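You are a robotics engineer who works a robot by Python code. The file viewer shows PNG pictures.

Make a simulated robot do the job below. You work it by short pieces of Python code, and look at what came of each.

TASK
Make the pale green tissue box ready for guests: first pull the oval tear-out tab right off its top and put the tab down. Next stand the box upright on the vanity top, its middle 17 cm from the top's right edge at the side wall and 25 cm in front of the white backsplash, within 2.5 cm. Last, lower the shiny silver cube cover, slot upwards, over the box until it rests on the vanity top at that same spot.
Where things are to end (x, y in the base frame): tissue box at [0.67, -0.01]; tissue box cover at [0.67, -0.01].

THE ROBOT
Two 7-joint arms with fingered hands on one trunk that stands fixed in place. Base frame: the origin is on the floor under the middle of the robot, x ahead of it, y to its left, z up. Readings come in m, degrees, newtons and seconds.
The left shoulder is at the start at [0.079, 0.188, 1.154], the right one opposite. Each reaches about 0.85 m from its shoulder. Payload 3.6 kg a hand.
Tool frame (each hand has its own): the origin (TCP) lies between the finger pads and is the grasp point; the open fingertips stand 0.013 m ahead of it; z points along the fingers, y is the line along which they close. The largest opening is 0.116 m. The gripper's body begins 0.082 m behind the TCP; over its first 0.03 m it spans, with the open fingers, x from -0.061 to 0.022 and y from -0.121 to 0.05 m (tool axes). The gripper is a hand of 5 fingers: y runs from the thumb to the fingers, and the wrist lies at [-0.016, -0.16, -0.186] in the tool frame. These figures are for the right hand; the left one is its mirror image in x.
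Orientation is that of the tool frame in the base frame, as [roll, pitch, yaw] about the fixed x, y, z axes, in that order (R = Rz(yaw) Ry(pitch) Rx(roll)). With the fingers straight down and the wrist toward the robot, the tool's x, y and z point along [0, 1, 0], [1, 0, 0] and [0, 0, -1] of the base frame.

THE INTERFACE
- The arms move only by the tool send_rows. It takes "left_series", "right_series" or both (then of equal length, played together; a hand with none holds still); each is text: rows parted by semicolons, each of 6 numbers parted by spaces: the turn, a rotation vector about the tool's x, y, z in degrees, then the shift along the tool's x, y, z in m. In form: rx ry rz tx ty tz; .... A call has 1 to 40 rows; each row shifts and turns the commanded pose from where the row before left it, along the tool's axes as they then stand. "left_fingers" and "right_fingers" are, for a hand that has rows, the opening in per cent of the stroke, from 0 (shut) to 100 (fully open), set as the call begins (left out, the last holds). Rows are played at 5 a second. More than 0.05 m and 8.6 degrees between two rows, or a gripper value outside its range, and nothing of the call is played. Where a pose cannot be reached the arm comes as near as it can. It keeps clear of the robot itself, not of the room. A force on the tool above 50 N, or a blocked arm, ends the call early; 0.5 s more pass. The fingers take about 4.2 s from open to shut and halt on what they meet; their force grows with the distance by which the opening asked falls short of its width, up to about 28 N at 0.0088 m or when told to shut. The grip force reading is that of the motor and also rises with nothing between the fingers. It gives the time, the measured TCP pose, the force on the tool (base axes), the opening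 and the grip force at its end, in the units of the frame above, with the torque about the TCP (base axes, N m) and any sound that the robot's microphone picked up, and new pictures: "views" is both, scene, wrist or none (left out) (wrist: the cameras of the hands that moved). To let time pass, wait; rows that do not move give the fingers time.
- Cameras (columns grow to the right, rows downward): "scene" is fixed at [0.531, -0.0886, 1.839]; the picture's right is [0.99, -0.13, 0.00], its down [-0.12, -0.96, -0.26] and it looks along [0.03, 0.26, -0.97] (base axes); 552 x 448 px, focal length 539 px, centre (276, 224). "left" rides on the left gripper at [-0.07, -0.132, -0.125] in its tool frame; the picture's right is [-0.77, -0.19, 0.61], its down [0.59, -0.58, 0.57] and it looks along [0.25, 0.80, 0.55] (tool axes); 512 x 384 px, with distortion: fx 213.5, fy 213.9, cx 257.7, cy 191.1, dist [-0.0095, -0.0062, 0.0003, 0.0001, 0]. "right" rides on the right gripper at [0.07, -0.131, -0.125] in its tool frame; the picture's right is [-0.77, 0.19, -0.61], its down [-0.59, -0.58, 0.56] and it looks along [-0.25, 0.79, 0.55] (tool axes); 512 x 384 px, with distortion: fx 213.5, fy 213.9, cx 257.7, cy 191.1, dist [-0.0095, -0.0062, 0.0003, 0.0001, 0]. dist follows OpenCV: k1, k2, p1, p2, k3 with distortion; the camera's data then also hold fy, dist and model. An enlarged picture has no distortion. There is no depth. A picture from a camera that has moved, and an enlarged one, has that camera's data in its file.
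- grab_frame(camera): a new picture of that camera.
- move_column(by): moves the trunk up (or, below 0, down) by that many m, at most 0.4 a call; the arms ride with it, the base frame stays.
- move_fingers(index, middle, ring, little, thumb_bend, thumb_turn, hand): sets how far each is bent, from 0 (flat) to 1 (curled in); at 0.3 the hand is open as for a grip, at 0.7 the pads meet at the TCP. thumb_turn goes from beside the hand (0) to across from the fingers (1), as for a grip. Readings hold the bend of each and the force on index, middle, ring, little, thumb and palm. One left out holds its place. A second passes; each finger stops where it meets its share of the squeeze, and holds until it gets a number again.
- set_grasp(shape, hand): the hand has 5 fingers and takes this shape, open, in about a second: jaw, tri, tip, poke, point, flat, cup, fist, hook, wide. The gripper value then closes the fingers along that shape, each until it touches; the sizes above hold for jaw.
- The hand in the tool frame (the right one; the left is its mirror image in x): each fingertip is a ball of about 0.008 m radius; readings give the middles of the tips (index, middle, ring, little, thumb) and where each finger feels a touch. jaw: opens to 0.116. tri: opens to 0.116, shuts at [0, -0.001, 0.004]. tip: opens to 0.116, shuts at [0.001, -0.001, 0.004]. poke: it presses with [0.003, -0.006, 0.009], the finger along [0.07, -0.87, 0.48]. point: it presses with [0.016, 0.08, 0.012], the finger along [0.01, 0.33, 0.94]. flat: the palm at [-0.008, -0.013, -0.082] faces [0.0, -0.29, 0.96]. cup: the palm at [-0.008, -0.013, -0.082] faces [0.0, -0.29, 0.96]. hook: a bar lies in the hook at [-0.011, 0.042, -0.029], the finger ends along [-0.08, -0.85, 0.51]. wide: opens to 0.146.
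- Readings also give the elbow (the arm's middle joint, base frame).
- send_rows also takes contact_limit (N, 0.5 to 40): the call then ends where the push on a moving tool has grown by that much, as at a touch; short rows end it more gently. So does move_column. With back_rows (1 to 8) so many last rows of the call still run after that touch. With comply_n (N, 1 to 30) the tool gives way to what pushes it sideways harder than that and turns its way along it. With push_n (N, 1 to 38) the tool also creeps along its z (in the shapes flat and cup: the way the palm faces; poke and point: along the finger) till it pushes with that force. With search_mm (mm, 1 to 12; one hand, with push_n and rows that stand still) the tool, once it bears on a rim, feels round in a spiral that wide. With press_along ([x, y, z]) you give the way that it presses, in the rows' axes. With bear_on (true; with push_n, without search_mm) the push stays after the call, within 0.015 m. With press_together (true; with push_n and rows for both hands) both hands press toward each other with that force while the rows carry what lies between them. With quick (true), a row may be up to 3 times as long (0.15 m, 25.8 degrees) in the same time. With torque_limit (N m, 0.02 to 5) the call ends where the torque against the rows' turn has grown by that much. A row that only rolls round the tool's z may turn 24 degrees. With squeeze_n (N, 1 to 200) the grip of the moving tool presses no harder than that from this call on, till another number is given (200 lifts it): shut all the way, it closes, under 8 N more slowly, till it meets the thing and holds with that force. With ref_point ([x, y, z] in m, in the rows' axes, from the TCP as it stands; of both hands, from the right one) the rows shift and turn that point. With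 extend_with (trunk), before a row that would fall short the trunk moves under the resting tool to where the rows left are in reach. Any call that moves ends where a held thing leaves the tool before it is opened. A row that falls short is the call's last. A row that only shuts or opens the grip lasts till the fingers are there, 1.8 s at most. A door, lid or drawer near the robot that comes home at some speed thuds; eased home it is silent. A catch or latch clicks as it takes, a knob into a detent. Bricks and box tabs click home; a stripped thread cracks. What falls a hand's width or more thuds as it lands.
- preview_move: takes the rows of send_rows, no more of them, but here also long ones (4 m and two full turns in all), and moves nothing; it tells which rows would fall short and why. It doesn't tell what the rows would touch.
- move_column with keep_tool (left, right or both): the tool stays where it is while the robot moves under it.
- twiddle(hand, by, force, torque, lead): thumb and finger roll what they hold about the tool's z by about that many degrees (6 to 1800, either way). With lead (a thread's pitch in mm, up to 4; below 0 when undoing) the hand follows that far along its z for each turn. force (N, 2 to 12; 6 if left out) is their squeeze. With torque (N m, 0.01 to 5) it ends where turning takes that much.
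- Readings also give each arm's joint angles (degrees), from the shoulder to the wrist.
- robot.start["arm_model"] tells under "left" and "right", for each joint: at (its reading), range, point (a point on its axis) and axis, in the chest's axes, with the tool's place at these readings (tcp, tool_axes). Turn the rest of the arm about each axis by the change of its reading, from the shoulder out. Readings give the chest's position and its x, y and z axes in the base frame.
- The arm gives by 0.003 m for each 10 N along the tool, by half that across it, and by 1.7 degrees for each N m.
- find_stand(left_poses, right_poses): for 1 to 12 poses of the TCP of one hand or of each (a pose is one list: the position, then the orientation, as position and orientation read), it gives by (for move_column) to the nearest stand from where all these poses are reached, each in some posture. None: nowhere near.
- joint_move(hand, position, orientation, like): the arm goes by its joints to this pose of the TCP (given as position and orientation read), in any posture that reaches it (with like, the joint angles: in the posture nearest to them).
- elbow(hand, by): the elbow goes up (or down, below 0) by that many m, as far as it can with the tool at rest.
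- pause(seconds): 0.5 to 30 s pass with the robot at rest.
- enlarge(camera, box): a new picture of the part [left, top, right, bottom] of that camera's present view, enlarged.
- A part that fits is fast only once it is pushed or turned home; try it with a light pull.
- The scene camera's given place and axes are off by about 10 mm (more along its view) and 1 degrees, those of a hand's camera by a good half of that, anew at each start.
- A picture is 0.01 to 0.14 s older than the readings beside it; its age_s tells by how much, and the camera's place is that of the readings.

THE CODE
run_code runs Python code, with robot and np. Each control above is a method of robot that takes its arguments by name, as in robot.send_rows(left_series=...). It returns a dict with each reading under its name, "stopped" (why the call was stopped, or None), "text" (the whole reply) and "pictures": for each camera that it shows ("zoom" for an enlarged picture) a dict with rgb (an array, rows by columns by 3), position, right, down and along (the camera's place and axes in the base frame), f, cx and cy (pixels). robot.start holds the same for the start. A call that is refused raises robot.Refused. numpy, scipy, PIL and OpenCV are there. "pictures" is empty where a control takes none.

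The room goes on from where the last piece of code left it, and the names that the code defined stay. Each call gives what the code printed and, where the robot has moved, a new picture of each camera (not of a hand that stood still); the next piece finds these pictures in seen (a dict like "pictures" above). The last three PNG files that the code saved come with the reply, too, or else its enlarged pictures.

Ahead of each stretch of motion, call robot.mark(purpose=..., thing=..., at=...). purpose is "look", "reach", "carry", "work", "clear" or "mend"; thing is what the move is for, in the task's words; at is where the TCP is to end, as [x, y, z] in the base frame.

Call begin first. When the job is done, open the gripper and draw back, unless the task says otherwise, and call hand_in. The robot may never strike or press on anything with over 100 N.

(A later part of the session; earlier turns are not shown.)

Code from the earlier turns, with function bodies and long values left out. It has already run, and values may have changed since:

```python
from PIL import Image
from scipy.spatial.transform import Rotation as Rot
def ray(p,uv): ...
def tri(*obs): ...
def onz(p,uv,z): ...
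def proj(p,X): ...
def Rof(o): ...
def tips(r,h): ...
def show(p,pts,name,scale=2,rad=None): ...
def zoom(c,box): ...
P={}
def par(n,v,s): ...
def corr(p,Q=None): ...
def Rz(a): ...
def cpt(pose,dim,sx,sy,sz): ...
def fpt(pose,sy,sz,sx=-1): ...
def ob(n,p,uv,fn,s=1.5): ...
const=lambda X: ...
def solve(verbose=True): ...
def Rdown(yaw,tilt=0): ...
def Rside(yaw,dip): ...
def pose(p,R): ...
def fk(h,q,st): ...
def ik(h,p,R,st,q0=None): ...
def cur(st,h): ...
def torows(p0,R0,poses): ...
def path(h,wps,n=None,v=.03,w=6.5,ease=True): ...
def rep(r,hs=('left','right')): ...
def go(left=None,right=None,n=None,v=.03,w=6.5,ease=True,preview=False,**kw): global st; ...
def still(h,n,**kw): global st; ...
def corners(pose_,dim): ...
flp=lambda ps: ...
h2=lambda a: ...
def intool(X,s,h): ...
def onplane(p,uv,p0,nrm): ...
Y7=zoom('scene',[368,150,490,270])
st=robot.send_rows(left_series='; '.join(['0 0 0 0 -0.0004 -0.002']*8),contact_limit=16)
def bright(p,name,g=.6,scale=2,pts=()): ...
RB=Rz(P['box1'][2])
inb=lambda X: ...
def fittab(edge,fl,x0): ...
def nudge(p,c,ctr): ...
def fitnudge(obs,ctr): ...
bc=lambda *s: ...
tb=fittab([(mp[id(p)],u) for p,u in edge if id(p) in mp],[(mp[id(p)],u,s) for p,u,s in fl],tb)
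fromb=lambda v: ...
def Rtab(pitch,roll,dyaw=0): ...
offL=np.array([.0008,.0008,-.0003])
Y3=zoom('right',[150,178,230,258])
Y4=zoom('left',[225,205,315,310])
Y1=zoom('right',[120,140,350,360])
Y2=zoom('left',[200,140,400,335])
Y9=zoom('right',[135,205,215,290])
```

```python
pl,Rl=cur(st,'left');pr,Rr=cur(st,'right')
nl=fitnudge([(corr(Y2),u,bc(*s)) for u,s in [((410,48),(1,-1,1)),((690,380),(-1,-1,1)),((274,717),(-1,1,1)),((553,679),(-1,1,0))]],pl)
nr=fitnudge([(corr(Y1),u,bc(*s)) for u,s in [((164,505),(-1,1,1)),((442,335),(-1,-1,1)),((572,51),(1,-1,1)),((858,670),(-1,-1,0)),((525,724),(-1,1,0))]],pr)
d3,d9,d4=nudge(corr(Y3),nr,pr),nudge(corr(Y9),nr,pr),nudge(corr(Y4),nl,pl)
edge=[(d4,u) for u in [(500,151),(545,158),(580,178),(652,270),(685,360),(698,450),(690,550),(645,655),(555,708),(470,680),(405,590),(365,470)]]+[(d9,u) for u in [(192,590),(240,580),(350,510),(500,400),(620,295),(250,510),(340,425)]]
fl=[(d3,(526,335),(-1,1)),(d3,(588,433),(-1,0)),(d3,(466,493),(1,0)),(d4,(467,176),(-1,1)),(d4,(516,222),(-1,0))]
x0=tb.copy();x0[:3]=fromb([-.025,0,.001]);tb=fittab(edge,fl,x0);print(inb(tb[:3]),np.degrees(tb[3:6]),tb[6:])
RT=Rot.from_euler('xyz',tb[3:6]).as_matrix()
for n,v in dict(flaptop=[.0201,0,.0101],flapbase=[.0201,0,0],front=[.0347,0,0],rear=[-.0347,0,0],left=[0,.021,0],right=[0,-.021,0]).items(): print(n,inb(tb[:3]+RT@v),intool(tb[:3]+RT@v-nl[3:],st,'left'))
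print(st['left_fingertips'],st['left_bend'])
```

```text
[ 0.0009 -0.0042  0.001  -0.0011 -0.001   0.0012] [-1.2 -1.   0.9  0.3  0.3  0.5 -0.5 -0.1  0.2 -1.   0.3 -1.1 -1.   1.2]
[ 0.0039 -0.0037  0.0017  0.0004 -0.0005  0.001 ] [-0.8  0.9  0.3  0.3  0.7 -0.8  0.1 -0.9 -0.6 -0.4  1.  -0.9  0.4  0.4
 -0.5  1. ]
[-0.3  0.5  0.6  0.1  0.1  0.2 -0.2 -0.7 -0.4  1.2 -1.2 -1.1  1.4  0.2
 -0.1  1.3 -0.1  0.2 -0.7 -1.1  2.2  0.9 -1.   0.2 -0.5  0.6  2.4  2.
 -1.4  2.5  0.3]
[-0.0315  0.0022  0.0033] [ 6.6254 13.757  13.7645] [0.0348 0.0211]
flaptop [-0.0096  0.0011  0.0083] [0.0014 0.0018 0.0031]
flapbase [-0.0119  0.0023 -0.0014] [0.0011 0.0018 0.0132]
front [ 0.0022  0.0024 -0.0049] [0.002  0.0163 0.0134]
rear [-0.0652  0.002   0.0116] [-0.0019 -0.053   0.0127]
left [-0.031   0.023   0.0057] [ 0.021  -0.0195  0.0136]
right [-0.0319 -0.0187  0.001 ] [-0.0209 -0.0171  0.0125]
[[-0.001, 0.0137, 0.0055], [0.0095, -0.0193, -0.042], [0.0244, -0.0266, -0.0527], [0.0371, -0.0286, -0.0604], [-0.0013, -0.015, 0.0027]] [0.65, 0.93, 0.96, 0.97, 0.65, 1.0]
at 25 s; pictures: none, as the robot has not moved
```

```python
st=robot.send_rows(left_series='0 0 0 0.0005 0.0007 0.0003; 0 0 0 0.0005 0.0007 0.0005; 0 0 0 0.0005 0.0006 0.0007; 0 0 0 0 0 0; 0 0 0 0 0 0',left_fingers=0.5,squeeze_n=4);rep(st,['left'])
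print(st['left_fingertips'],st['left_bend'])
Y3=zoom('right',[135,195,225,290]);Y4=zoom('left',[225,205,315,310]);bright(Y3,'a.png');bright(Y4,'b.png')
```

```text
t 27.6 stopped: None
left [0.5099, 0.0298, 1.007] [-166.1, -7.1, 98.7] F [-0.8, -1.6, 2.6] T [-0.03, 0.04, 0.01] w 0.0001 gf 3.9 ff [1.4, 0.1, 0.0, 0.0, 4.0, 0.0] q [99.7, 46.2, -71.3, 114.3, 67.6, -100.6, 92.9]
  > left_mean force: [-0.57, -1.11, 2.25]
  > left_touch: [[-0.002, -0.0006, 0.004], -, -, -, [-0.0036, -0.0094, 0.0092]]
  > right_mean force: [-0.22, 0.13, -0.05]
  > right_touch: [[0.0097, 0.0562, 0.0041], [-0.01, 0.057, 0.0033], [-0.0271, 0.0559, -0.0011], -, [0.0001, -0.0549, 0.0042]]
  > left joints allow a turn about the tool's z of: [140.0, -80.0]
[[-0.0016, 0.005, 0.0038], [0.0102, -0.0184, -0.0442], [0.0258, -0.0265, -0.0601], [0.0363, -0.0283, -0.0674], [-0.0019, -0.0102, 0.0038]] [0.71, 0.93, 1.0, 1.0, 0.7, 1.0]
at 28 s; pictures: scene, left, a.png, b.png
```

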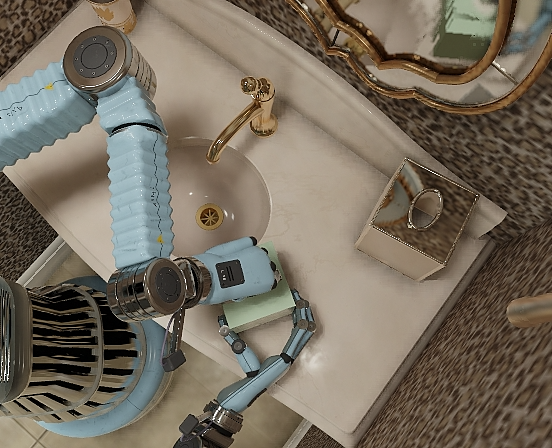

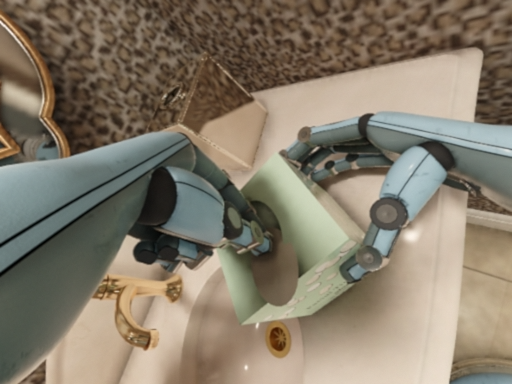

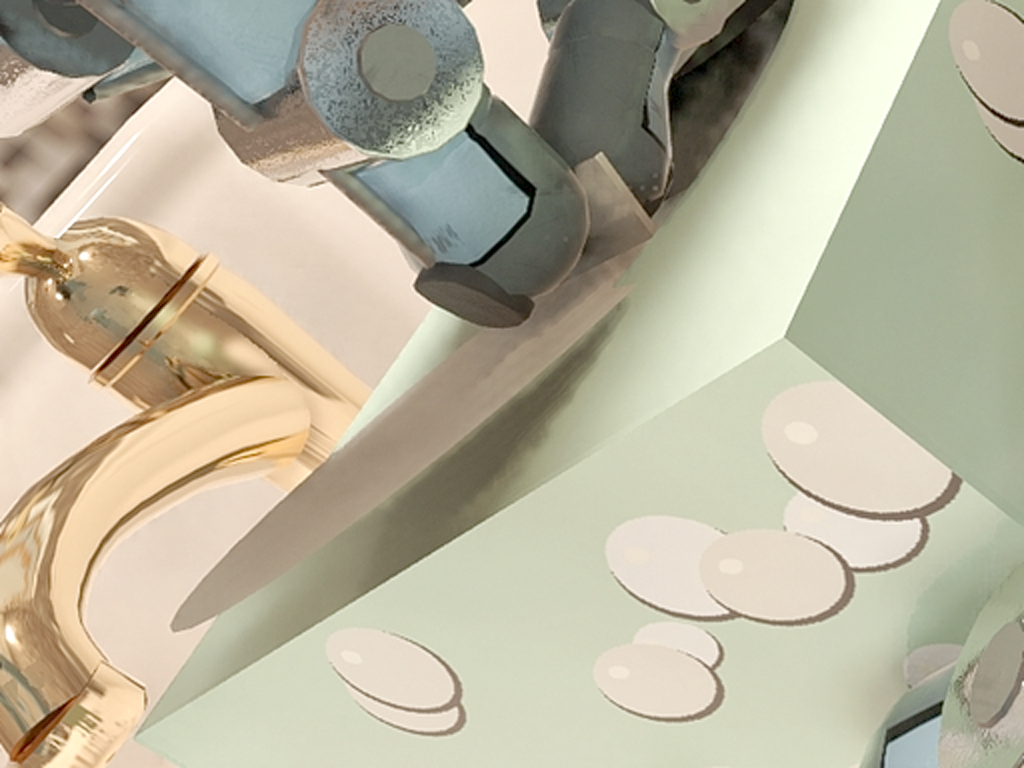

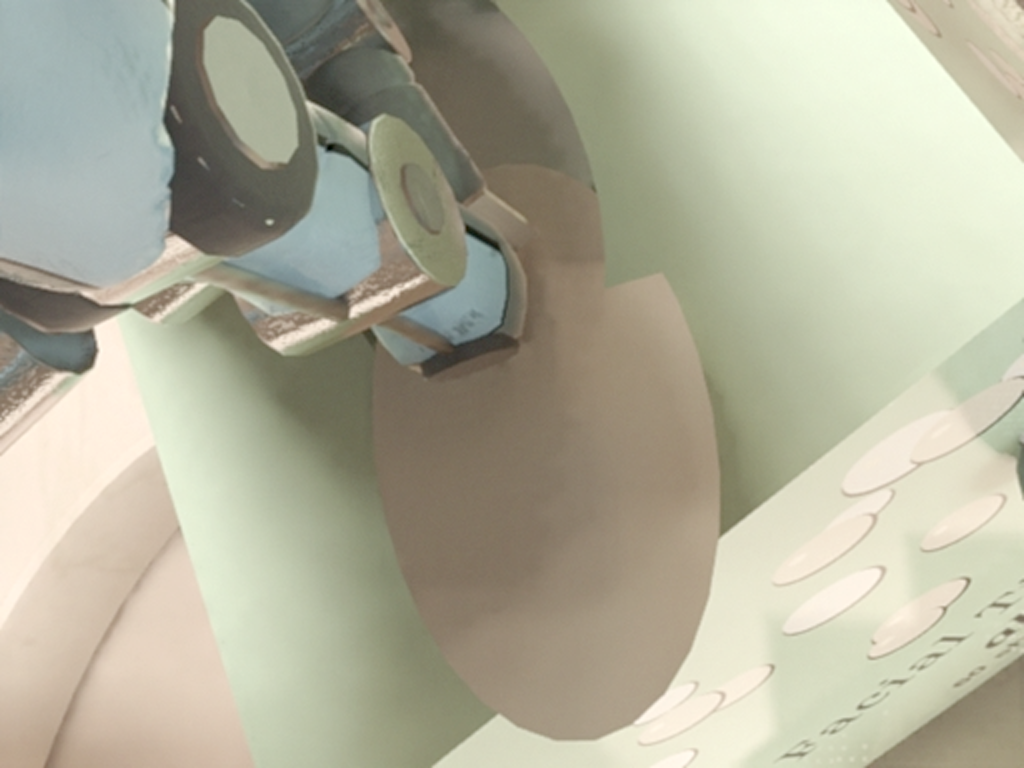

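```python
pl,Rl=cur(st,'left');tg=pl+RB@[-.003,.002,.022]
robot.mark(purpose='work',thing='oval tear-out tab',at=[float(x) for x in tg])
go(left=[(tg,Rl)],n=9)
print(st['left_fingertips'],st['left_bend'])
Y3=zoom('right',[110,175,225,290]);Y4=zoom('left',[225,205,315,310]);bright(Y3,'a.png');bright(Y4,'b.png')
```

```text
t 29.6 stopped: None
left [0.5057, 0.0331, 1.0285] [-166.2, -7.2, 98.7] F [-0.9, 0.1, 0.8] T [0.01, 0.01, -0.01] w 0.0001 gf 3.0 ff [2.2, 0.0, 0.0, 0.1, 2.2, 0.0] q [101.5, 47.0, -69.5, 114.2, 70.1, -102.2, 91.8]
  > left_touch: [[-0.0022, -0.001, 0.0055], -, -, -, [-0.0023, -0.0042, 0.0035]]
  > right_touch: [[0.0095, 0.0559, 0.004], [-0.0088, 0.0562, 0.0042], [-0.0263, 0.0564, -0.0011], -, [0.0, -0.0544, 0.0044]]
  > left joints allow a turn about the tool's z of: [140.0, -80.0]
[[-0.0016, 0.0051, 0.0047], [0.0102, -0.0184, -0.0442], [0.0258, -0.0265, -0.0601], [0.0363, -0.0283, -0.0674], [-0.0023, -0.0096, 0.0025]] [0.71, 0.93, 1.0, 1.0, 0.7, 1.0]
at 30 s; pictures: scene, left, a.png, b.png
```

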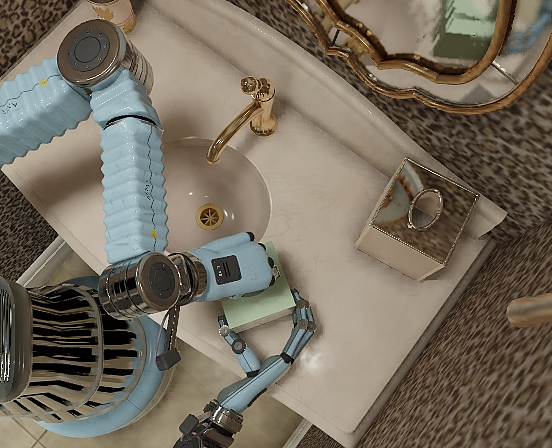

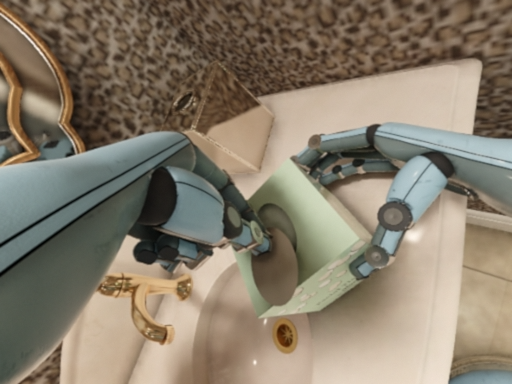

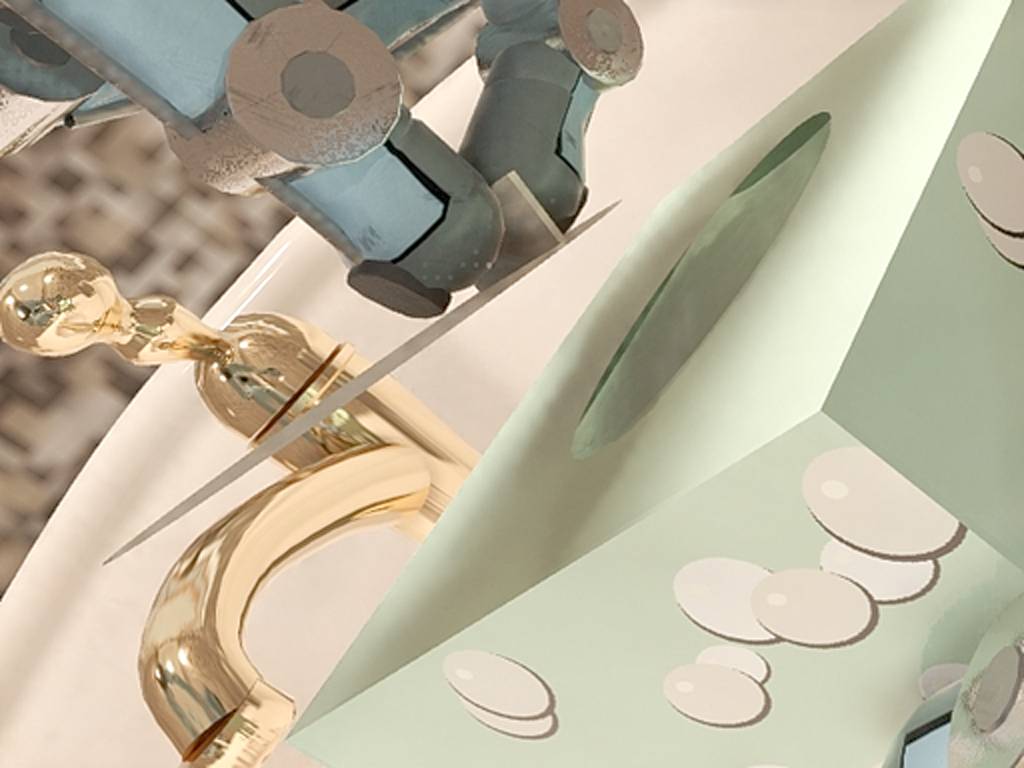

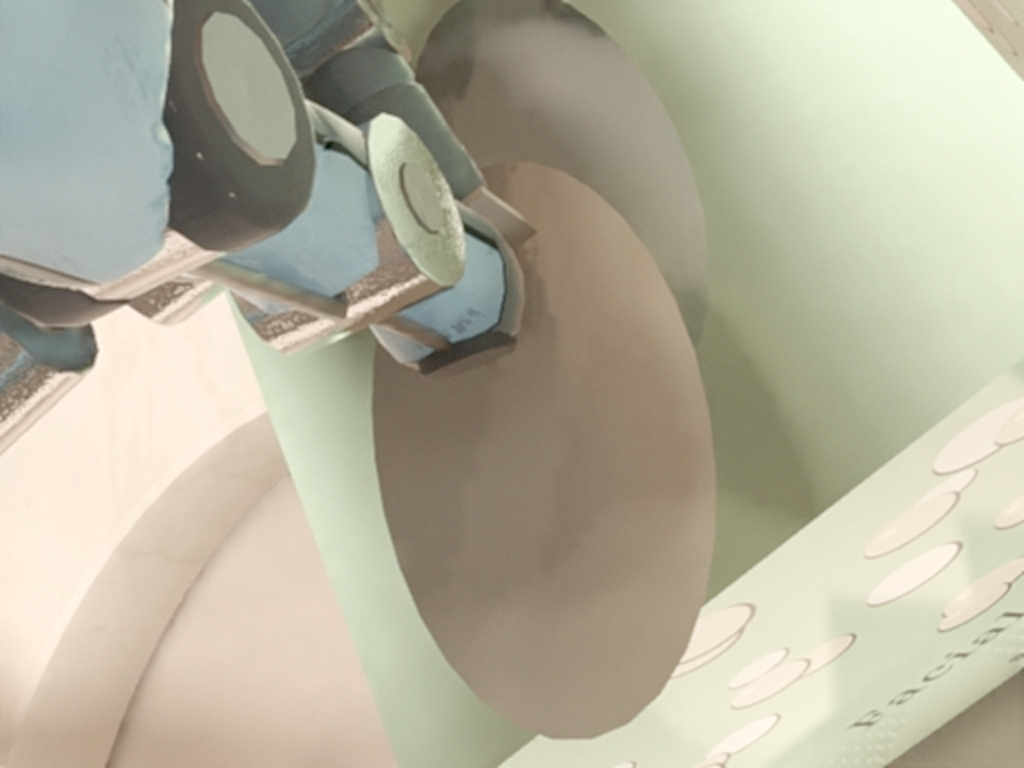

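```python
F1=zoom('right',[75,200,175,310]);F2=zoom('left',[70,255,210,355]);F3=zoom('scene',[195,65,305,175])
im=np.zeros((448,552+1024,3),np.uint8);im[:384,:512]=F1['rgb'];im[:384,512:1024]=F2['rgb'];im[:,1024:]=F3['rgb'];Image.fromarray(im).save('c.png')
a,b,J=fk('left',st['left_joint angles'],st);print(a,st['left_position'],J,st['left_elbow'],st['chest position'])
g=robot.grab_frame(camera='scene')['pictures']['scene'];g['cam']='scene'
show(corr(g),list(J)+list(fk('right',st['right_joint angles'],st)[2])+[corr(F1)['position'],corr(F2)['position']],'a.png',rad=.04)
```

```text
[0.505  0.0318 1.0292] [0.5057, 0.0331, 1.0285] [[0.0567 0.1239 1.1445]
 [0.079  0.1848 1.1649]
 [0.1617 0.2245 1.184 ]
 [0.3662 0.2906 1.2324]
 [0.3952 0.1989 1.2423]
 [0.3969 0.0032 1.2485]
 [0.4265 0.0136 1.2035]] [0.3668, 0.2921, 1.2314] [0.0372, -0.0006, 1.1468]
at 30 s; pictures: c.png, a.png
```

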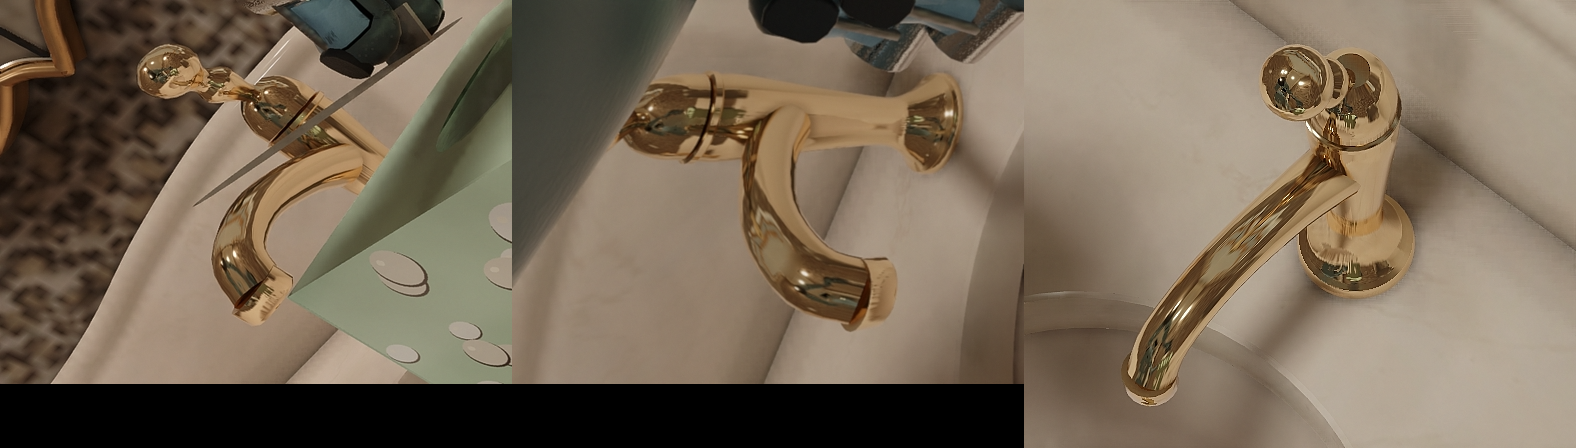

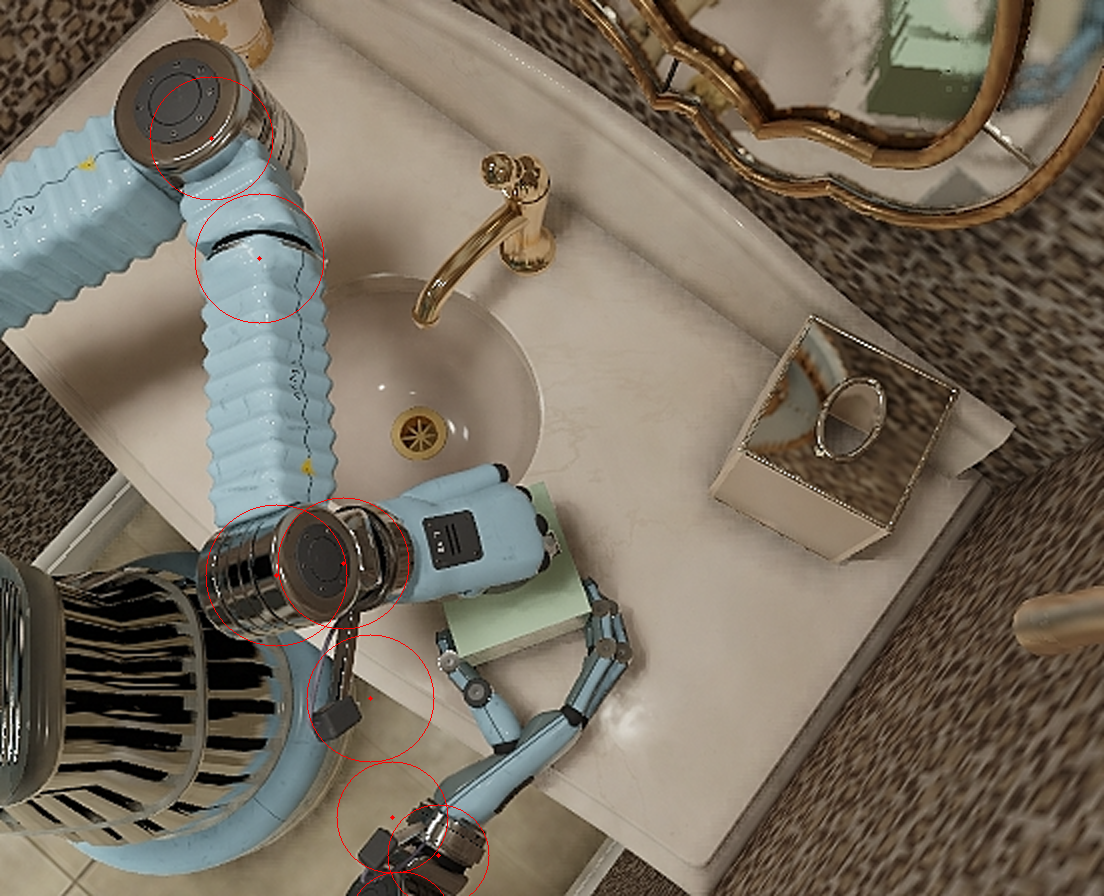

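```python
f1,f2,f3=corr(F1),corr(F2),corr(F3)
knob=tri((f1,(166,71)),(f3,(271,83)));stip=tri((f1,(268,300)),(f2,(385,289)),(f3,(128,398)));apex=tri((f1,(245,228)),(f2,(272,258)),(f3,(165,315)));root=tri((f1,(340,160)),(f2,(275,125)),(f3,(310,175)))
print(knob,stip,apex,root)
seg=lambda a,b,n=12:np.linspace(a,b,n)
FA=np.vstack([np.c_[seg(stip[0],apex[0]),np.full(12,.018)],np.c_[seg(apex[0],root[0]),np.full(12,.018)],np.c_[seg([.571,.359,.875],[.571,.359,1.02]),np.full(12,.025)],np.c_[seg([.571,.359,1.02],knob[0]),np.full(12,.016)]])
def boxd(X,c,yaw,half): 
    q=np.abs((X-c)@Rz(yaw))-half;return np.linalg.norm(np.maximum(q,0),axis=1)+np.minimum(q.max(1),0)
def body(h,q,p,R):
    J=fk(h,q,st)[2];m=-1 if h=='left' else 1;T=lambda v:p+R@(np.array(v)*[m,1,1])
    return {'upper':(seg(J[1],J[3]),.05),'elbow':(J[3][None],.06),'fore':(np.vstack([seg(J[3],J[4]),seg(J[4],J[5])]),.043),'wrist':(seg(J[5],J[6]),.046),'cam':(seg(T([.07,-.131,-.125]),T([.077,-.155,-.141])),.02),'palm':(np.vstack([seg(T([-.035,-.09,-.13]),T([-.04,.015,-.09])),seg(T([0,-.09,-.13]),T([0,.02,-.09]))]),.024)}
def clear(h,q,p,R,boxes):
    out={}
    for n,(X,r) in body(h,q,p,R).items():
        out[n+'-faucet']=(np.linalg.norm(X[:,None]-FA[None,:,:3],axis=2)-FA[None,:,3]).min()-r
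        out[n+'-sidewall']=((X[:,:2]-[.67,-.245])@[-.724,.69]).min()-r
        for bn,(ps,dim) in boxes.items(): out[n+'-'+bn]=boxd(X,np.r_[ps[:2],P['zt'][0]+dim[2]/2],ps[2],dim/2).min()-r
    return [(k,round(float(v),3)) for k,v in sorted(out.items(),key=lambda a:a[1])[:3]]
BX={'box':(P['box1'],P['bd']),'cover':(P['cov0'],P['cd']+.006)}
for xy in ([.64,.17],[.655,.2],[.67,.22]):
  for yaw in (-10,5,20):
    for pit in (15,25):
        R=Rdown(yaw,pit);p=np.r_[xy,.889];q,e,J=ik('left',p,R,st)
        print(xy,yaw,pit,q,e,J[0],clear('left',q,p,R,BX))
print(Rdown(0,15))
```

```text
(array([0.5463, 0.3365, 1.0714]), array([0.0005, 0.0005])) (array([0.4716, 0.2525, 0.9671]), array([0.0018, 0.0021, 0.0007])) (array([0.4928, 0.2783, 0.995 ]), array([0.0021, 0.0027, 0.001 ])) (array([0.562 , 0.3462, 0.969 ]), array([0.001 , 0.0028, 0.0019]))
[0.64, 0.17] -10 15 [ 79.  62. -73.  91.  67. -57.  44.] 0.0 [0.318, 0.389, 1.149] [('cam-box', 0.032), ('palm-cover', 0.036), ('fore-faucet', 0.051)]
[0.64, 0.17] -10 25 [ 80.  55. -68.  79.  75. -67.  33.] 0.0 [0.339, 0.36, 1.141] [('palm-cover', 0.024), ('cam-box', 0.042), ('fore-faucet', 0.048)]
[0.64, 0.17] 5 15 [ 81.  59. -75.  93.  60. -64.  64.] 0.0 [0.328, 0.377, 1.153] [('cam-box', 0.026), ('palm-cover', 0.042), ('wrist-box', 0.054)]
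[0.64, 0.17] 5 25 [ 82.  54. -71.  81.  71. -71.  52.] 0.0 [0.343, 0.355, 1.147] [('palm-cover', 0.032), ('cam-box', 0.044), ('fore-faucet', 0.059)]
[0.64, 0.17] 20 15 [ 83.  56. -76.  92.  57. -74.  80.] 0.0 [0.34, 0.359, 1.153] [('cam-box', 0.028), ('wrist-box', 0.046), ('palm-cover', 0.05)]
[0.64, 0.17] 20 25 [ 83.  53. -72.  81.  68. -76.  69.] 0.0 [0.349, 0.345, 1.149] [('palm-cover', 0.043), ('cam-box', 0.052), ('fore-faucet', 0.065)]
[0.655, 0.2] -10 15 [ 77.  62. -71.  86.  70. -55.  37.] 0.0 [0.314, 0.393, 1.146] [('fore-faucet', 0.03), ('palm-cover', 0.042), ('cam-box', 0.048)]
[0.655, 0.2] -10 25 [ 79.  55. -66.  73.  77. -67.  26.] 0.0 [0.337, 0.363, 1.138] [('palm-cover', 0.029), ('fore-faucet', 0.031), ('cam-box', 0.058)]
[0.655, 0.2] 5 15 [ 80.  61. -74.  88.  62. -62.  58.] 0.0 [0.322, 0.384, 1.152] [('cam-box', 0.033), ('fore-faucet', 0.047), ('palm-cover', 0.048)]
[0.655, 0.2] 5 25 [ 81.  55. -70.  75.  73. -69.  45.] 0.0 [0.34, 0.359, 1.145] [('palm-cover', 0.038), ('fore-faucet', 0.039), ('cam-box', 0.056)]
[0.655, 0.2] 20 15 [ 82.  58. -76.  88.  58. -71.  75.] 0.0 [0.334, 0.368, 1.153] [('cam-box', 0.037), ('palm-cover', 0.056), ('fore-faucet', 0.059)]
[0.655, 0.2] 20 25 [ 82.  54. -72.  76.  69. -74.  63.] 0.0 [0.346, 0.35, 1.148] [('fore-faucet', 0.046), ('palm-cover', 0.049), ('cam-box', 0.066)]
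[0.67, 0.22] -10 15 [ 76.  62. -69.  80.  73. -54.  30.] 0.0 [0.315, 0.392, 1.141] [('fore-faucet', 0.009), ('wrist-faucet', 0.026), ('palm-cover', 0.041)]
[0.67, 0.22] -10 25 [ 79.  54. -65.  67.  79. -67.  20.] 0.0 [0.34, 0.358, 1.135] [('fore-faucet', 0.021), ('palm-cover', 0.029), ('wrist-faucet', 0.061)]
[0.67, 0.22] 5 15 [ 80.  61. -73.  83.  64. -60.  53.] 0.0 [0.322, 0.383, 1.15] [('fore-faucet', 0.033), ('palm-cover', 0.047), ('cam-box', 0.049)]
[0.67, 0.22] 5 25 [ 81.  54. -69.  69.  74. -69.  40.] 0.0 [0.342, 0.355, 1.143] [('fore-faucet', 0.029), ('palm-cover', 0.037), ('wrist-faucet', 0.068)]
[0.67, 0.22] 20 15 [ 82.  58. -75.  83.  59. -68.  71.] 0.0 [0.334, 0.368, 1.152] [('fore-faucet', 0.047), ('cam-box', 0.051), ('palm-cover', 0.056)]
[0.67, 0.22] 20 25 [ 82.  53. -71.  70.  70. -73.  57.] 0.0 [0.347, 0.348, 1.147] [('fore-faucet', 0.035), ('palm-cover', 0.048), ('cam-cover', 0.064)]
[[ 0.      0.9659 -0.2588]
 [ 1.      0.      0.    ]
 [ 0.     -0.2588 -0.9659]]
at 30 s; pictures: none, as the robot has not moved
```

```python
RD=Rdown(20,17);pD=np.array([.65,.185,.8865])
W=[([.585,.075,1.037],Rdown(14,16)),([.64,.16,.985],RD),(pD+[0,0,.012],RD)]
robot.mark(purpose='carry',thing='oval tear-out tab',at=[float(x) for x in pD])
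if go(left=W,n=18,preview=True):
    go(left=W,n=18)
    print(st['left_elbow'],clear('left',st['left_joint angles'],*cur(st,'left'),BX))
    if not st['stopped']: go(left=[(pD+[0,0,-.001],RD)],n=7,ease=False,contact_limit=1.5)
Y4=zoom('left',[215,195,335,320]);bright(Y4,'b.png')
```

```text
18 every row is in reach
left fingertips at the last pose, as now bent (base frame): [[0.654, 0.184, 0.893], [0.642, 0.192, 0.947], [0.633, 0.206, 0.964], [0.631, 0.217, 0.972], [0.642, 0.179, 0.899]]
t 33.7 stopped: None
left [0.6494, 0.185, 0.8985] [-163.1, 0.1, 110.2] F [-0.4, -0.5, 0.3] T [0.0, -0.04, 0.01] w 0.0001 gf 3.7 ff [2.1, 0.1, 0.0, 0.1, 2.2, 0.1] q [82.5, 56.2, -72.9, 87.7, 59.8, -74.3, 74.4]
  > left_touch: [[-0.0022, -0.001, 0.0051], -, -, -, [-0.0017, -0.0028, 0.0037]]
  > right_touch: [[0.0077, 0.0552, 0.0038], [-0.0095, 0.0559, 0.004], [-0.0266, 0.0559, -0.001], -, [-0.0001, -0.0539, 0.0039]]
  > left joints allow a turn about the tool's z of: [80.0, -50.0]
[0.3416, 0.3623, 1.1544] [('cam-box', 0.046), ('palm-cover', 0.05), ('fore-faucet', 0.068)]
t 35.9 stopped: stopped in row 7 (left hand): the force on the tool changed by as much as was asked; the commanded pose now lies on the row's line, as far along as the tool got
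left [0.6503, 0.1829, 0.887] [-163.1, 0.2, 110.2] F [-0.6, -0.3, 0.7] T [0.04, 0.03, -0.02] w 0.0001 gf 4.3 ff [2.0, 0.0, 0.1, 0.0, 2.7, 0.1] q [81.5, 55.4, -73.1, 87.0, 58.8, -73.4, 74.7]
  > left_touch: [[-0.0036, -0.001, 0.0056], -, -, -, [-0.0021, -0.0019, 0.0037]]
  > right_touch: [[0.0075, 0.0564, 0.0039], [-0.0092, 0.0564, 0.0042], [-0.0279, 0.0561, -0.0012], -, [0.0003, -0.0543, 0.0036]]
  > left joints allow a turn about the tool's z of: [80.0, -50.0]
  > stopped in row 7 (left hand): the force on the tool changed by as much as was asked; the commanded pose now lies on the row's line, as far along as the tool got
at 36 s; pictures: scene, left, b.png
```

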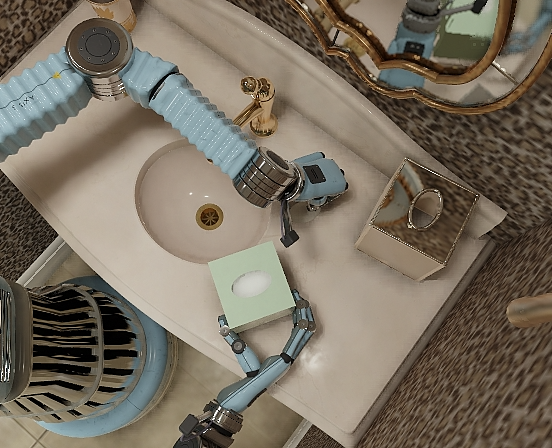

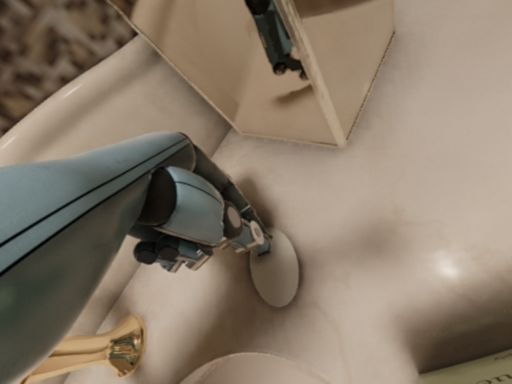

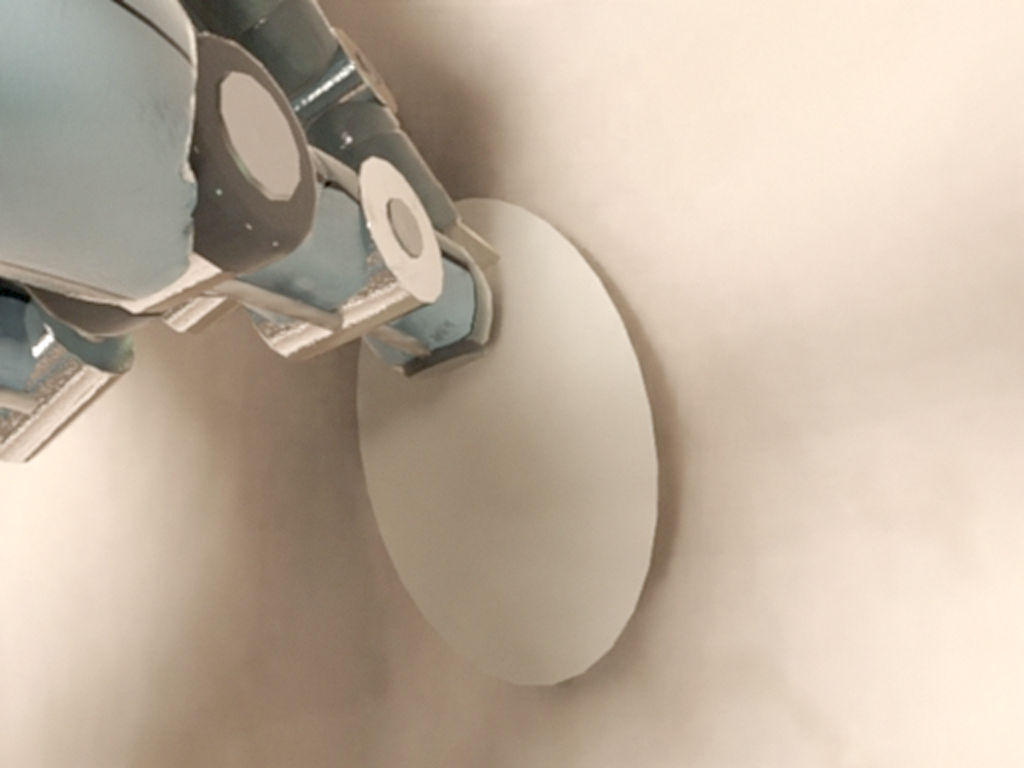

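```python
V1=zoom('left',[190,0,410,165]);V2=zoom('right',[200,60,325,180])
show(corr(V1),corners('cov0','cd'),'a.png');show(corr(V2),corners('cov0','cd'),'b.png')
C0=np.r_[P['cov0'][:2],P['zt'][0]+P['cd'][2]];RC=Rz(P['cov0'][2]);inc=lambda X:RC.T@(X-C0)
for u in [(590,312),(632,380),(612,480),(545,563),(465,577),(425,500),(443,410),(510,325),(384,62),(920,340),(668,849),(120,555)]: print(u,inc(onz(corr(Y7),h2(u),C0[2])))
cy=np.degrees(P['cov0'][2])
for pit in (0,-5,-10):
    R=Rdown(cy,pit)
    for p in (C0+RC@[-.0425,0,-.01],C0+RC@[-.05,-.025,.13]):
        print(pit,p,ik('left',p,R,st),robot.preview_move(left_series=torows(*cur(st,'left'),[([.68,.17,1.1],R),(p,R)]))['text'].split('\n')[0])
```

```text
(590, 312) [-0.0006  0.0338  0.    ]
(632, 380) [0.0136 0.0245 0.    ]
(612, 480) [0.0192 0.0026 0.    ]
(545, 563) [ 0.0148 -0.0205  0.    ]
(465, 577) [ 0.0016 -0.0315  0.    ]
(425, 500) [-0.0129 -0.0206  0.    ]
(443, 410) [-0.0182 -0.0011  0.    ]
(510, 325) [-0.0141  0.0228  0.    ]
(384, 62) [-0.0634  0.0631  0.    ]
(920, 340) [0.0627 0.0626 0.    ]
(668, 849) [ 0.0627 -0.0628  0.    ]
(120, 555) [-0.063  -0.0627  0.    ]
0 [0.7649 0.134  1.0272] (array([ 85.,  44., -47.,  49.,  88., -58., -20.]), 0.0, [[0.37, 0.306, 1.152], [0.645, 0.242, 1.214]]) every row is in reach
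0 [0.744  0.1183 1.1672] (array([100.,  45., -47.,  44.,  88., -71., -16.]), 0.0, [[0.37, 0.286, 1.23], [0.625, 0.226, 1.354]]) every row is in reach
-5 [0.7649 0.134  1.0272] (array([ 81.,  47., -46.,  55.,  88., -53., -19.]), 0.0, [[0.36, 0.326, 1.138], [0.633, 0.251, 1.199]]) every row is in reach
-5 [0.744  0.1183 1.1672] (array([ 95.,  49., -45.,  53.,  89., -65., -13.]), 0.0, [[0.363, 0.312, 1.213], [0.612, 0.235, 1.339]]) every row is in reach
-10 [0.7649 0.134  1.0272] (array([ 77.,  49., -44.,  61.,  88., -47., -18.]), 0.0, [[0.35, 0.342, 1.124], [0.621, 0.259, 1.183]]) every row is in reach
-10 [0.744  0.1183 1.1672] (array([ 91.,  52., -43.,  61.,  89., -60., -10.]), 0.0, [[0.355, 0.333, 1.198], [0.6, 0.244, 1.323]]) every row is in reach
at 36 s; pictures: scene, a.png, b.png
```

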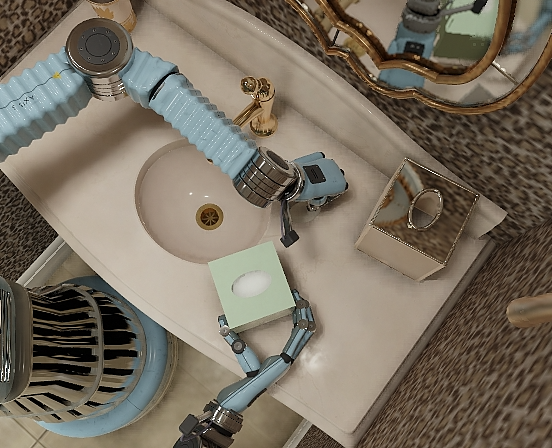

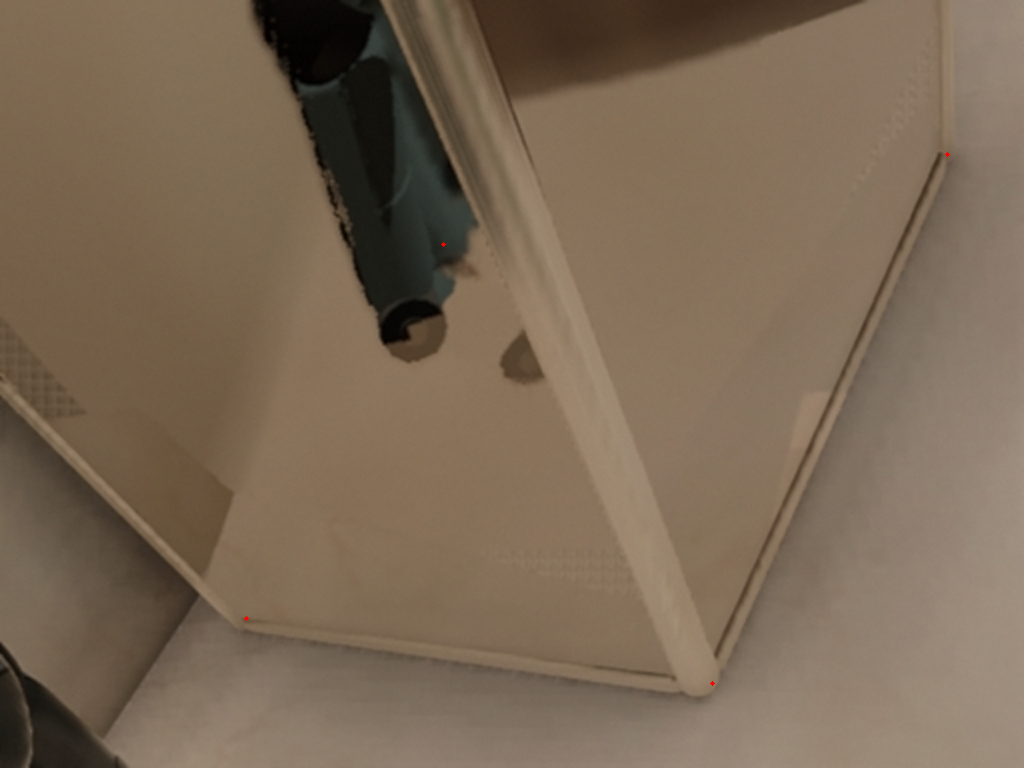

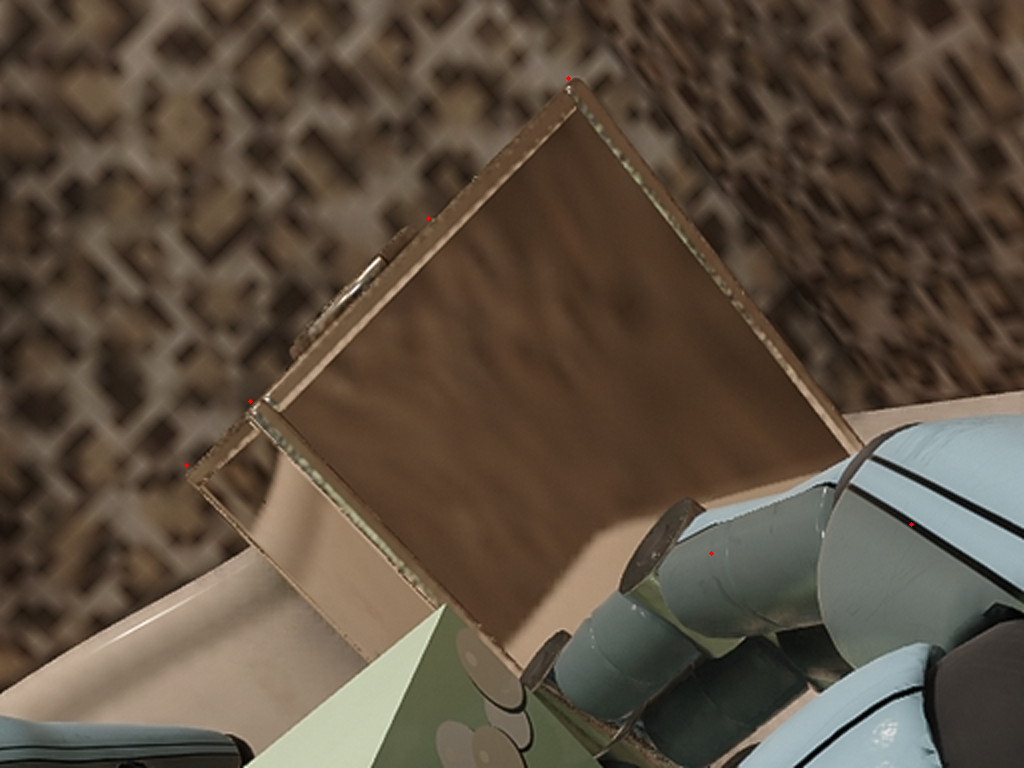

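```python
for p,uv,s in [(V1,(697,684),(-1,-1,0)),(V1,(245,620),(-1,1,0)),(V1,(946,158),(1,-1,0)),(V2,(259,407),(-1,-1,1)),(V2,(196,474),(-1,1,1)),(V2,(574,87),(1,-1,1))]:
    ob('cov2'+str(s),p,h2(uv),cpt('cov0','cd',*s),2.5)
solve(False);print(P['cov0'],P['cd'],P['zt'],P['box1'])
cy=np.degrees(P['cov0'][2]);RG=Rdown(cy,-5)
pl,Rl=cur(st,'left');pW=np.array([.70,.16,1.10])
W=[(pl+[0,0,.04],Rl),([.655,.175,1.03],Rdown(0,8)),(pW,RG)]
for p,R in path('left',W,18)[::2]:
    q,e,J=ik('left',p,R,st);print(p,e,clear('left',q,p,R,BX))
robot.mark(purpose='clear',thing='oval tear-out tab',at=[float(x) for x in pW])
if go(left=W,n=18,preview=True):
    go(left=[(pl+[0,0,.004],Rl)],n=3,left_fingers=12,squeeze_n=200)
    go(left=W,n=18,left_fingers=55)
```

```text
[ 0.8002  0.1096 -0.6343] [0.1271 0.1278 0.1639] [0.8716] [0.5167 0.0306 0.2363]
[0.6503 0.183  0.8942] 0.0 [('cam-box', 0.043), ('palm-cover', 0.049), ('fore-faucet', 0.064)]
[0.6503 0.183  0.9195] 0.0 [('palm-cover', 0.049), ('cam-box', 0.066), ('fore-faucet', 0.076)]
[0.6505 0.1816 0.9578] 0.0 [('palm-cover', 0.047), ('fore-faucet', 0.094), ('cam-box', 0.096)]
[0.6522 0.178  1.0029] 0.0 [('palm-cover', 0.057), ('palm-faucet', 0.113), ('wrist-faucet', 0.114)]
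[0.6574 0.1734 1.0428] 0.0 [('palm-cover', 0.082), ('palm-faucet', 0.129), ('wrist-faucet', 0.131)]
[0.667  0.1691 1.0692] 0.0 [('palm-cover', 0.103), ('wrist-faucet', 0.134), ('palm-faucet', 0.14)]
[0.6787 0.1654 1.0847] 0.0 [('palm-cover', 0.116), ('fore-faucet', 0.138), ('wrist-faucet', 0.138)]
[0.6897 0.1626 1.0936] 0.0 [('palm-cover', 0.123), ('fore-faucet', 0.129), ('wrist-faucet', 0.137)]
[0.6977 0.1606 1.0986] 0.0 [('fore-faucet', 0.119), ('palm-cover', 0.127), ('wrist-faucet', 0.137)]
18 every row is in reach
left fingertips at the last pose, as now bent (base frame): [[0.704, 0.157, 1.096], [0.689, 0.182, 1.142], [0.69, 0.201, 1.158], [0.696, 0.211, 1.165], [0.692, 0.165, 1.095]]
t 36.9 stopped: None
left [0.6498, 0.1847, 0.8913] [-163.1, 0.1, 110.2] F [0.0, -0.4, 0.4] T [-0.02, 0.0, -0.02] w 0.0107 gf 0.0 ff [0.0, 0.1, 0.0, 0.0, 0.0, 0.0] q [81.7, 55.8, -72.9, 87.3, 59.1, -73.7, 74.5]
  > right_touch: [[0.0081, 0.055, 0.0036], [-0.0091, 0.056, 0.0037], [-0.0283, 0.0567, -0.0015], -, [-0.0005, -0.0534, 0.004]]
  > left joints allow a turn about the tool's z of: [80.0, -50.0]
t 41.0 stopped: None
left [0.7015, 0.1596, 1.1009] [175.2, 0.5, 53.6] F [-0.8, -1.1, 0.4] T [-0.01, 0.01, 0.01] w 0.0649 gf 0.0 ff [0.0, 0.0, 0.0, 0.1, 0.0, 0.0] q [84.8, 63.7, -52.4, 74.9, 96.2, -54.7, -7.5]
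  > right_touch: [[0.0079, 0.0563, 0.0042], [-0.0089, 0.0556, 0.0047], [-0.028, 0.0561, -0.002], -, [-0.0004, -0.0534, 0.0037]]
  > left joints allow a turn about the tool's z of: [30.0, -110.0]
at 41 s; pictures: scene, left
```

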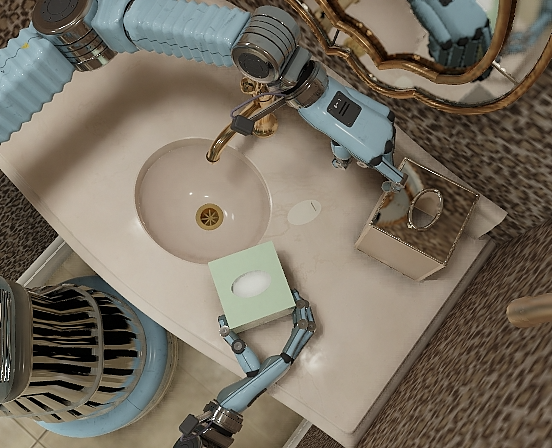

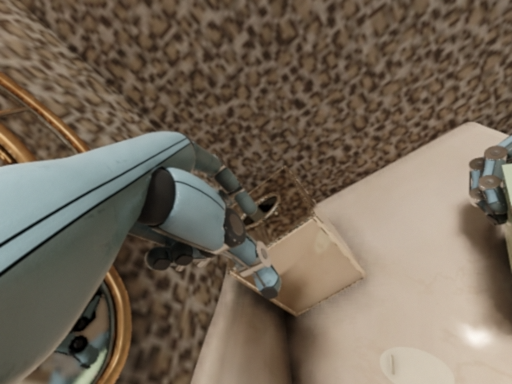

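```python
pr,Rr=cur(st,'right');print(pr)
dyaw=np.radians(-43)-P['box1'][2];c1=np.r_[P['box1'][:2],0];cT=np.array([.67,-.01,0])
def rpose(f,dz): 
    R=Rz(dyaw*f);return (c1+(cT-c1)*f+R@(pr-c1)+[0,0,dz],R@Rr)
W=[rpose(.04,.018),rpose(.5,.032),rpose(.95,.022),rpose(1,.009)]
for p,R in W:
    q,e,J=ik('right',p,R,st);print(p,q,e,clear('right',q,p,R,{'cover':BX['cover']}))
pPl=rpose(1,-.002)
robot.mark(purpose='carry',thing='tissue box',at=[float(x) for x in rpose(1,0)[0]])
if go(right=W,n=20,preview=True): go(right=W,n=20)
Y1=zoom('right',[120,140,350,360]);Y6=zoom('scene',[280,245,420,375])
p2,R2=cur(st,'right');pts=[p2+R2@Rr.T@(X-pr) for X in corners('box1','bd')]
show(corr(Y1),pts,'a.png');show(corr(Y6),pts,'b.png');print(np.array(pts))
```

```text
[ 0.5259 -0.0072  0.9551]
[ 0.5305 -0.0092  0.9731] [ 19.  30. -10. 113.  75. -39.  48.] 0.0 [('palm-sidewall', 0.154), ('wrist-sidewall', 0.157), ('fore-sidewall', 0.16)]
[ 0.5836 -0.0274  0.9871] [ 16.  -0.  -0. 121.  28. -48.  62.] 0.0 [('palm-sidewall', 0.129), ('wrist-sidewall', 0.201), ('palm-cover', 0.223)]
[ 0.6373 -0.0378  0.9771] [ 18. -23.   0. 112. -17. -36.  76.] 0.0 [('palm-sidewall', 0.119), ('palm-cover', 0.214), ('wrist-sidewall', 0.236)]
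[ 0.6435 -0.0385  0.9641] [ 18. -23.  -1. 109. -25. -33.  84.] 0.0 [('palm-sidewall', 0.118), ('palm-cover', 0.211), ('wrist-sidewall', 0.238)]
20 every row is in reach
right fingertips at the last pose, as now bent (base frame): [[0.691, -0.077, 0.972], [0.689, -0.079, 0.955], [0.684, -0.085, 0.937], [0.669, -0.096, 0.924], [0.603, 0.006, 0.964]]
t 46.0 stopped: None
right [0.6427, -0.0388, 0.9641] [-179.9, -81.7, 46.0] F [0.2, 0.4, -1.2] T [-0.02, 0.04, 0.0] w 0.1043 gf 15.3 ff [5.8, 6.2, 2.2, 0.2, 14.5, 0.0] q [19.8, -7.3, -12.1, 109.5, -33.5, -41.8, 107.6]
  > right_touch: [[0.008, 0.0558, 0.0041], [-0.0102, 0.0558, 0.0042], [-0.027, 0.0562, -0.0011], -, [0.0004, -0.0532, 0.0036]]
  > right joints allow a turn about the tool's z of: [10.0, -20.0]
[[ 0.5904 -0.0132  0.8806]
 [ 0.5904 -0.0133  1.006 ]
 [ 0.6662  0.0685  0.8806]
 [ 0.6663  0.0685  1.006 ]
 [ 0.6719 -0.0888  0.8805]
 [ 0.672  -0.0889  1.0059]
 [ 0.7477 -0.0071  0.8805]
 [ 0.7478 -0.0072  1.0059]]
at 46 s; pictures: scene, right, a.png, b.png
```

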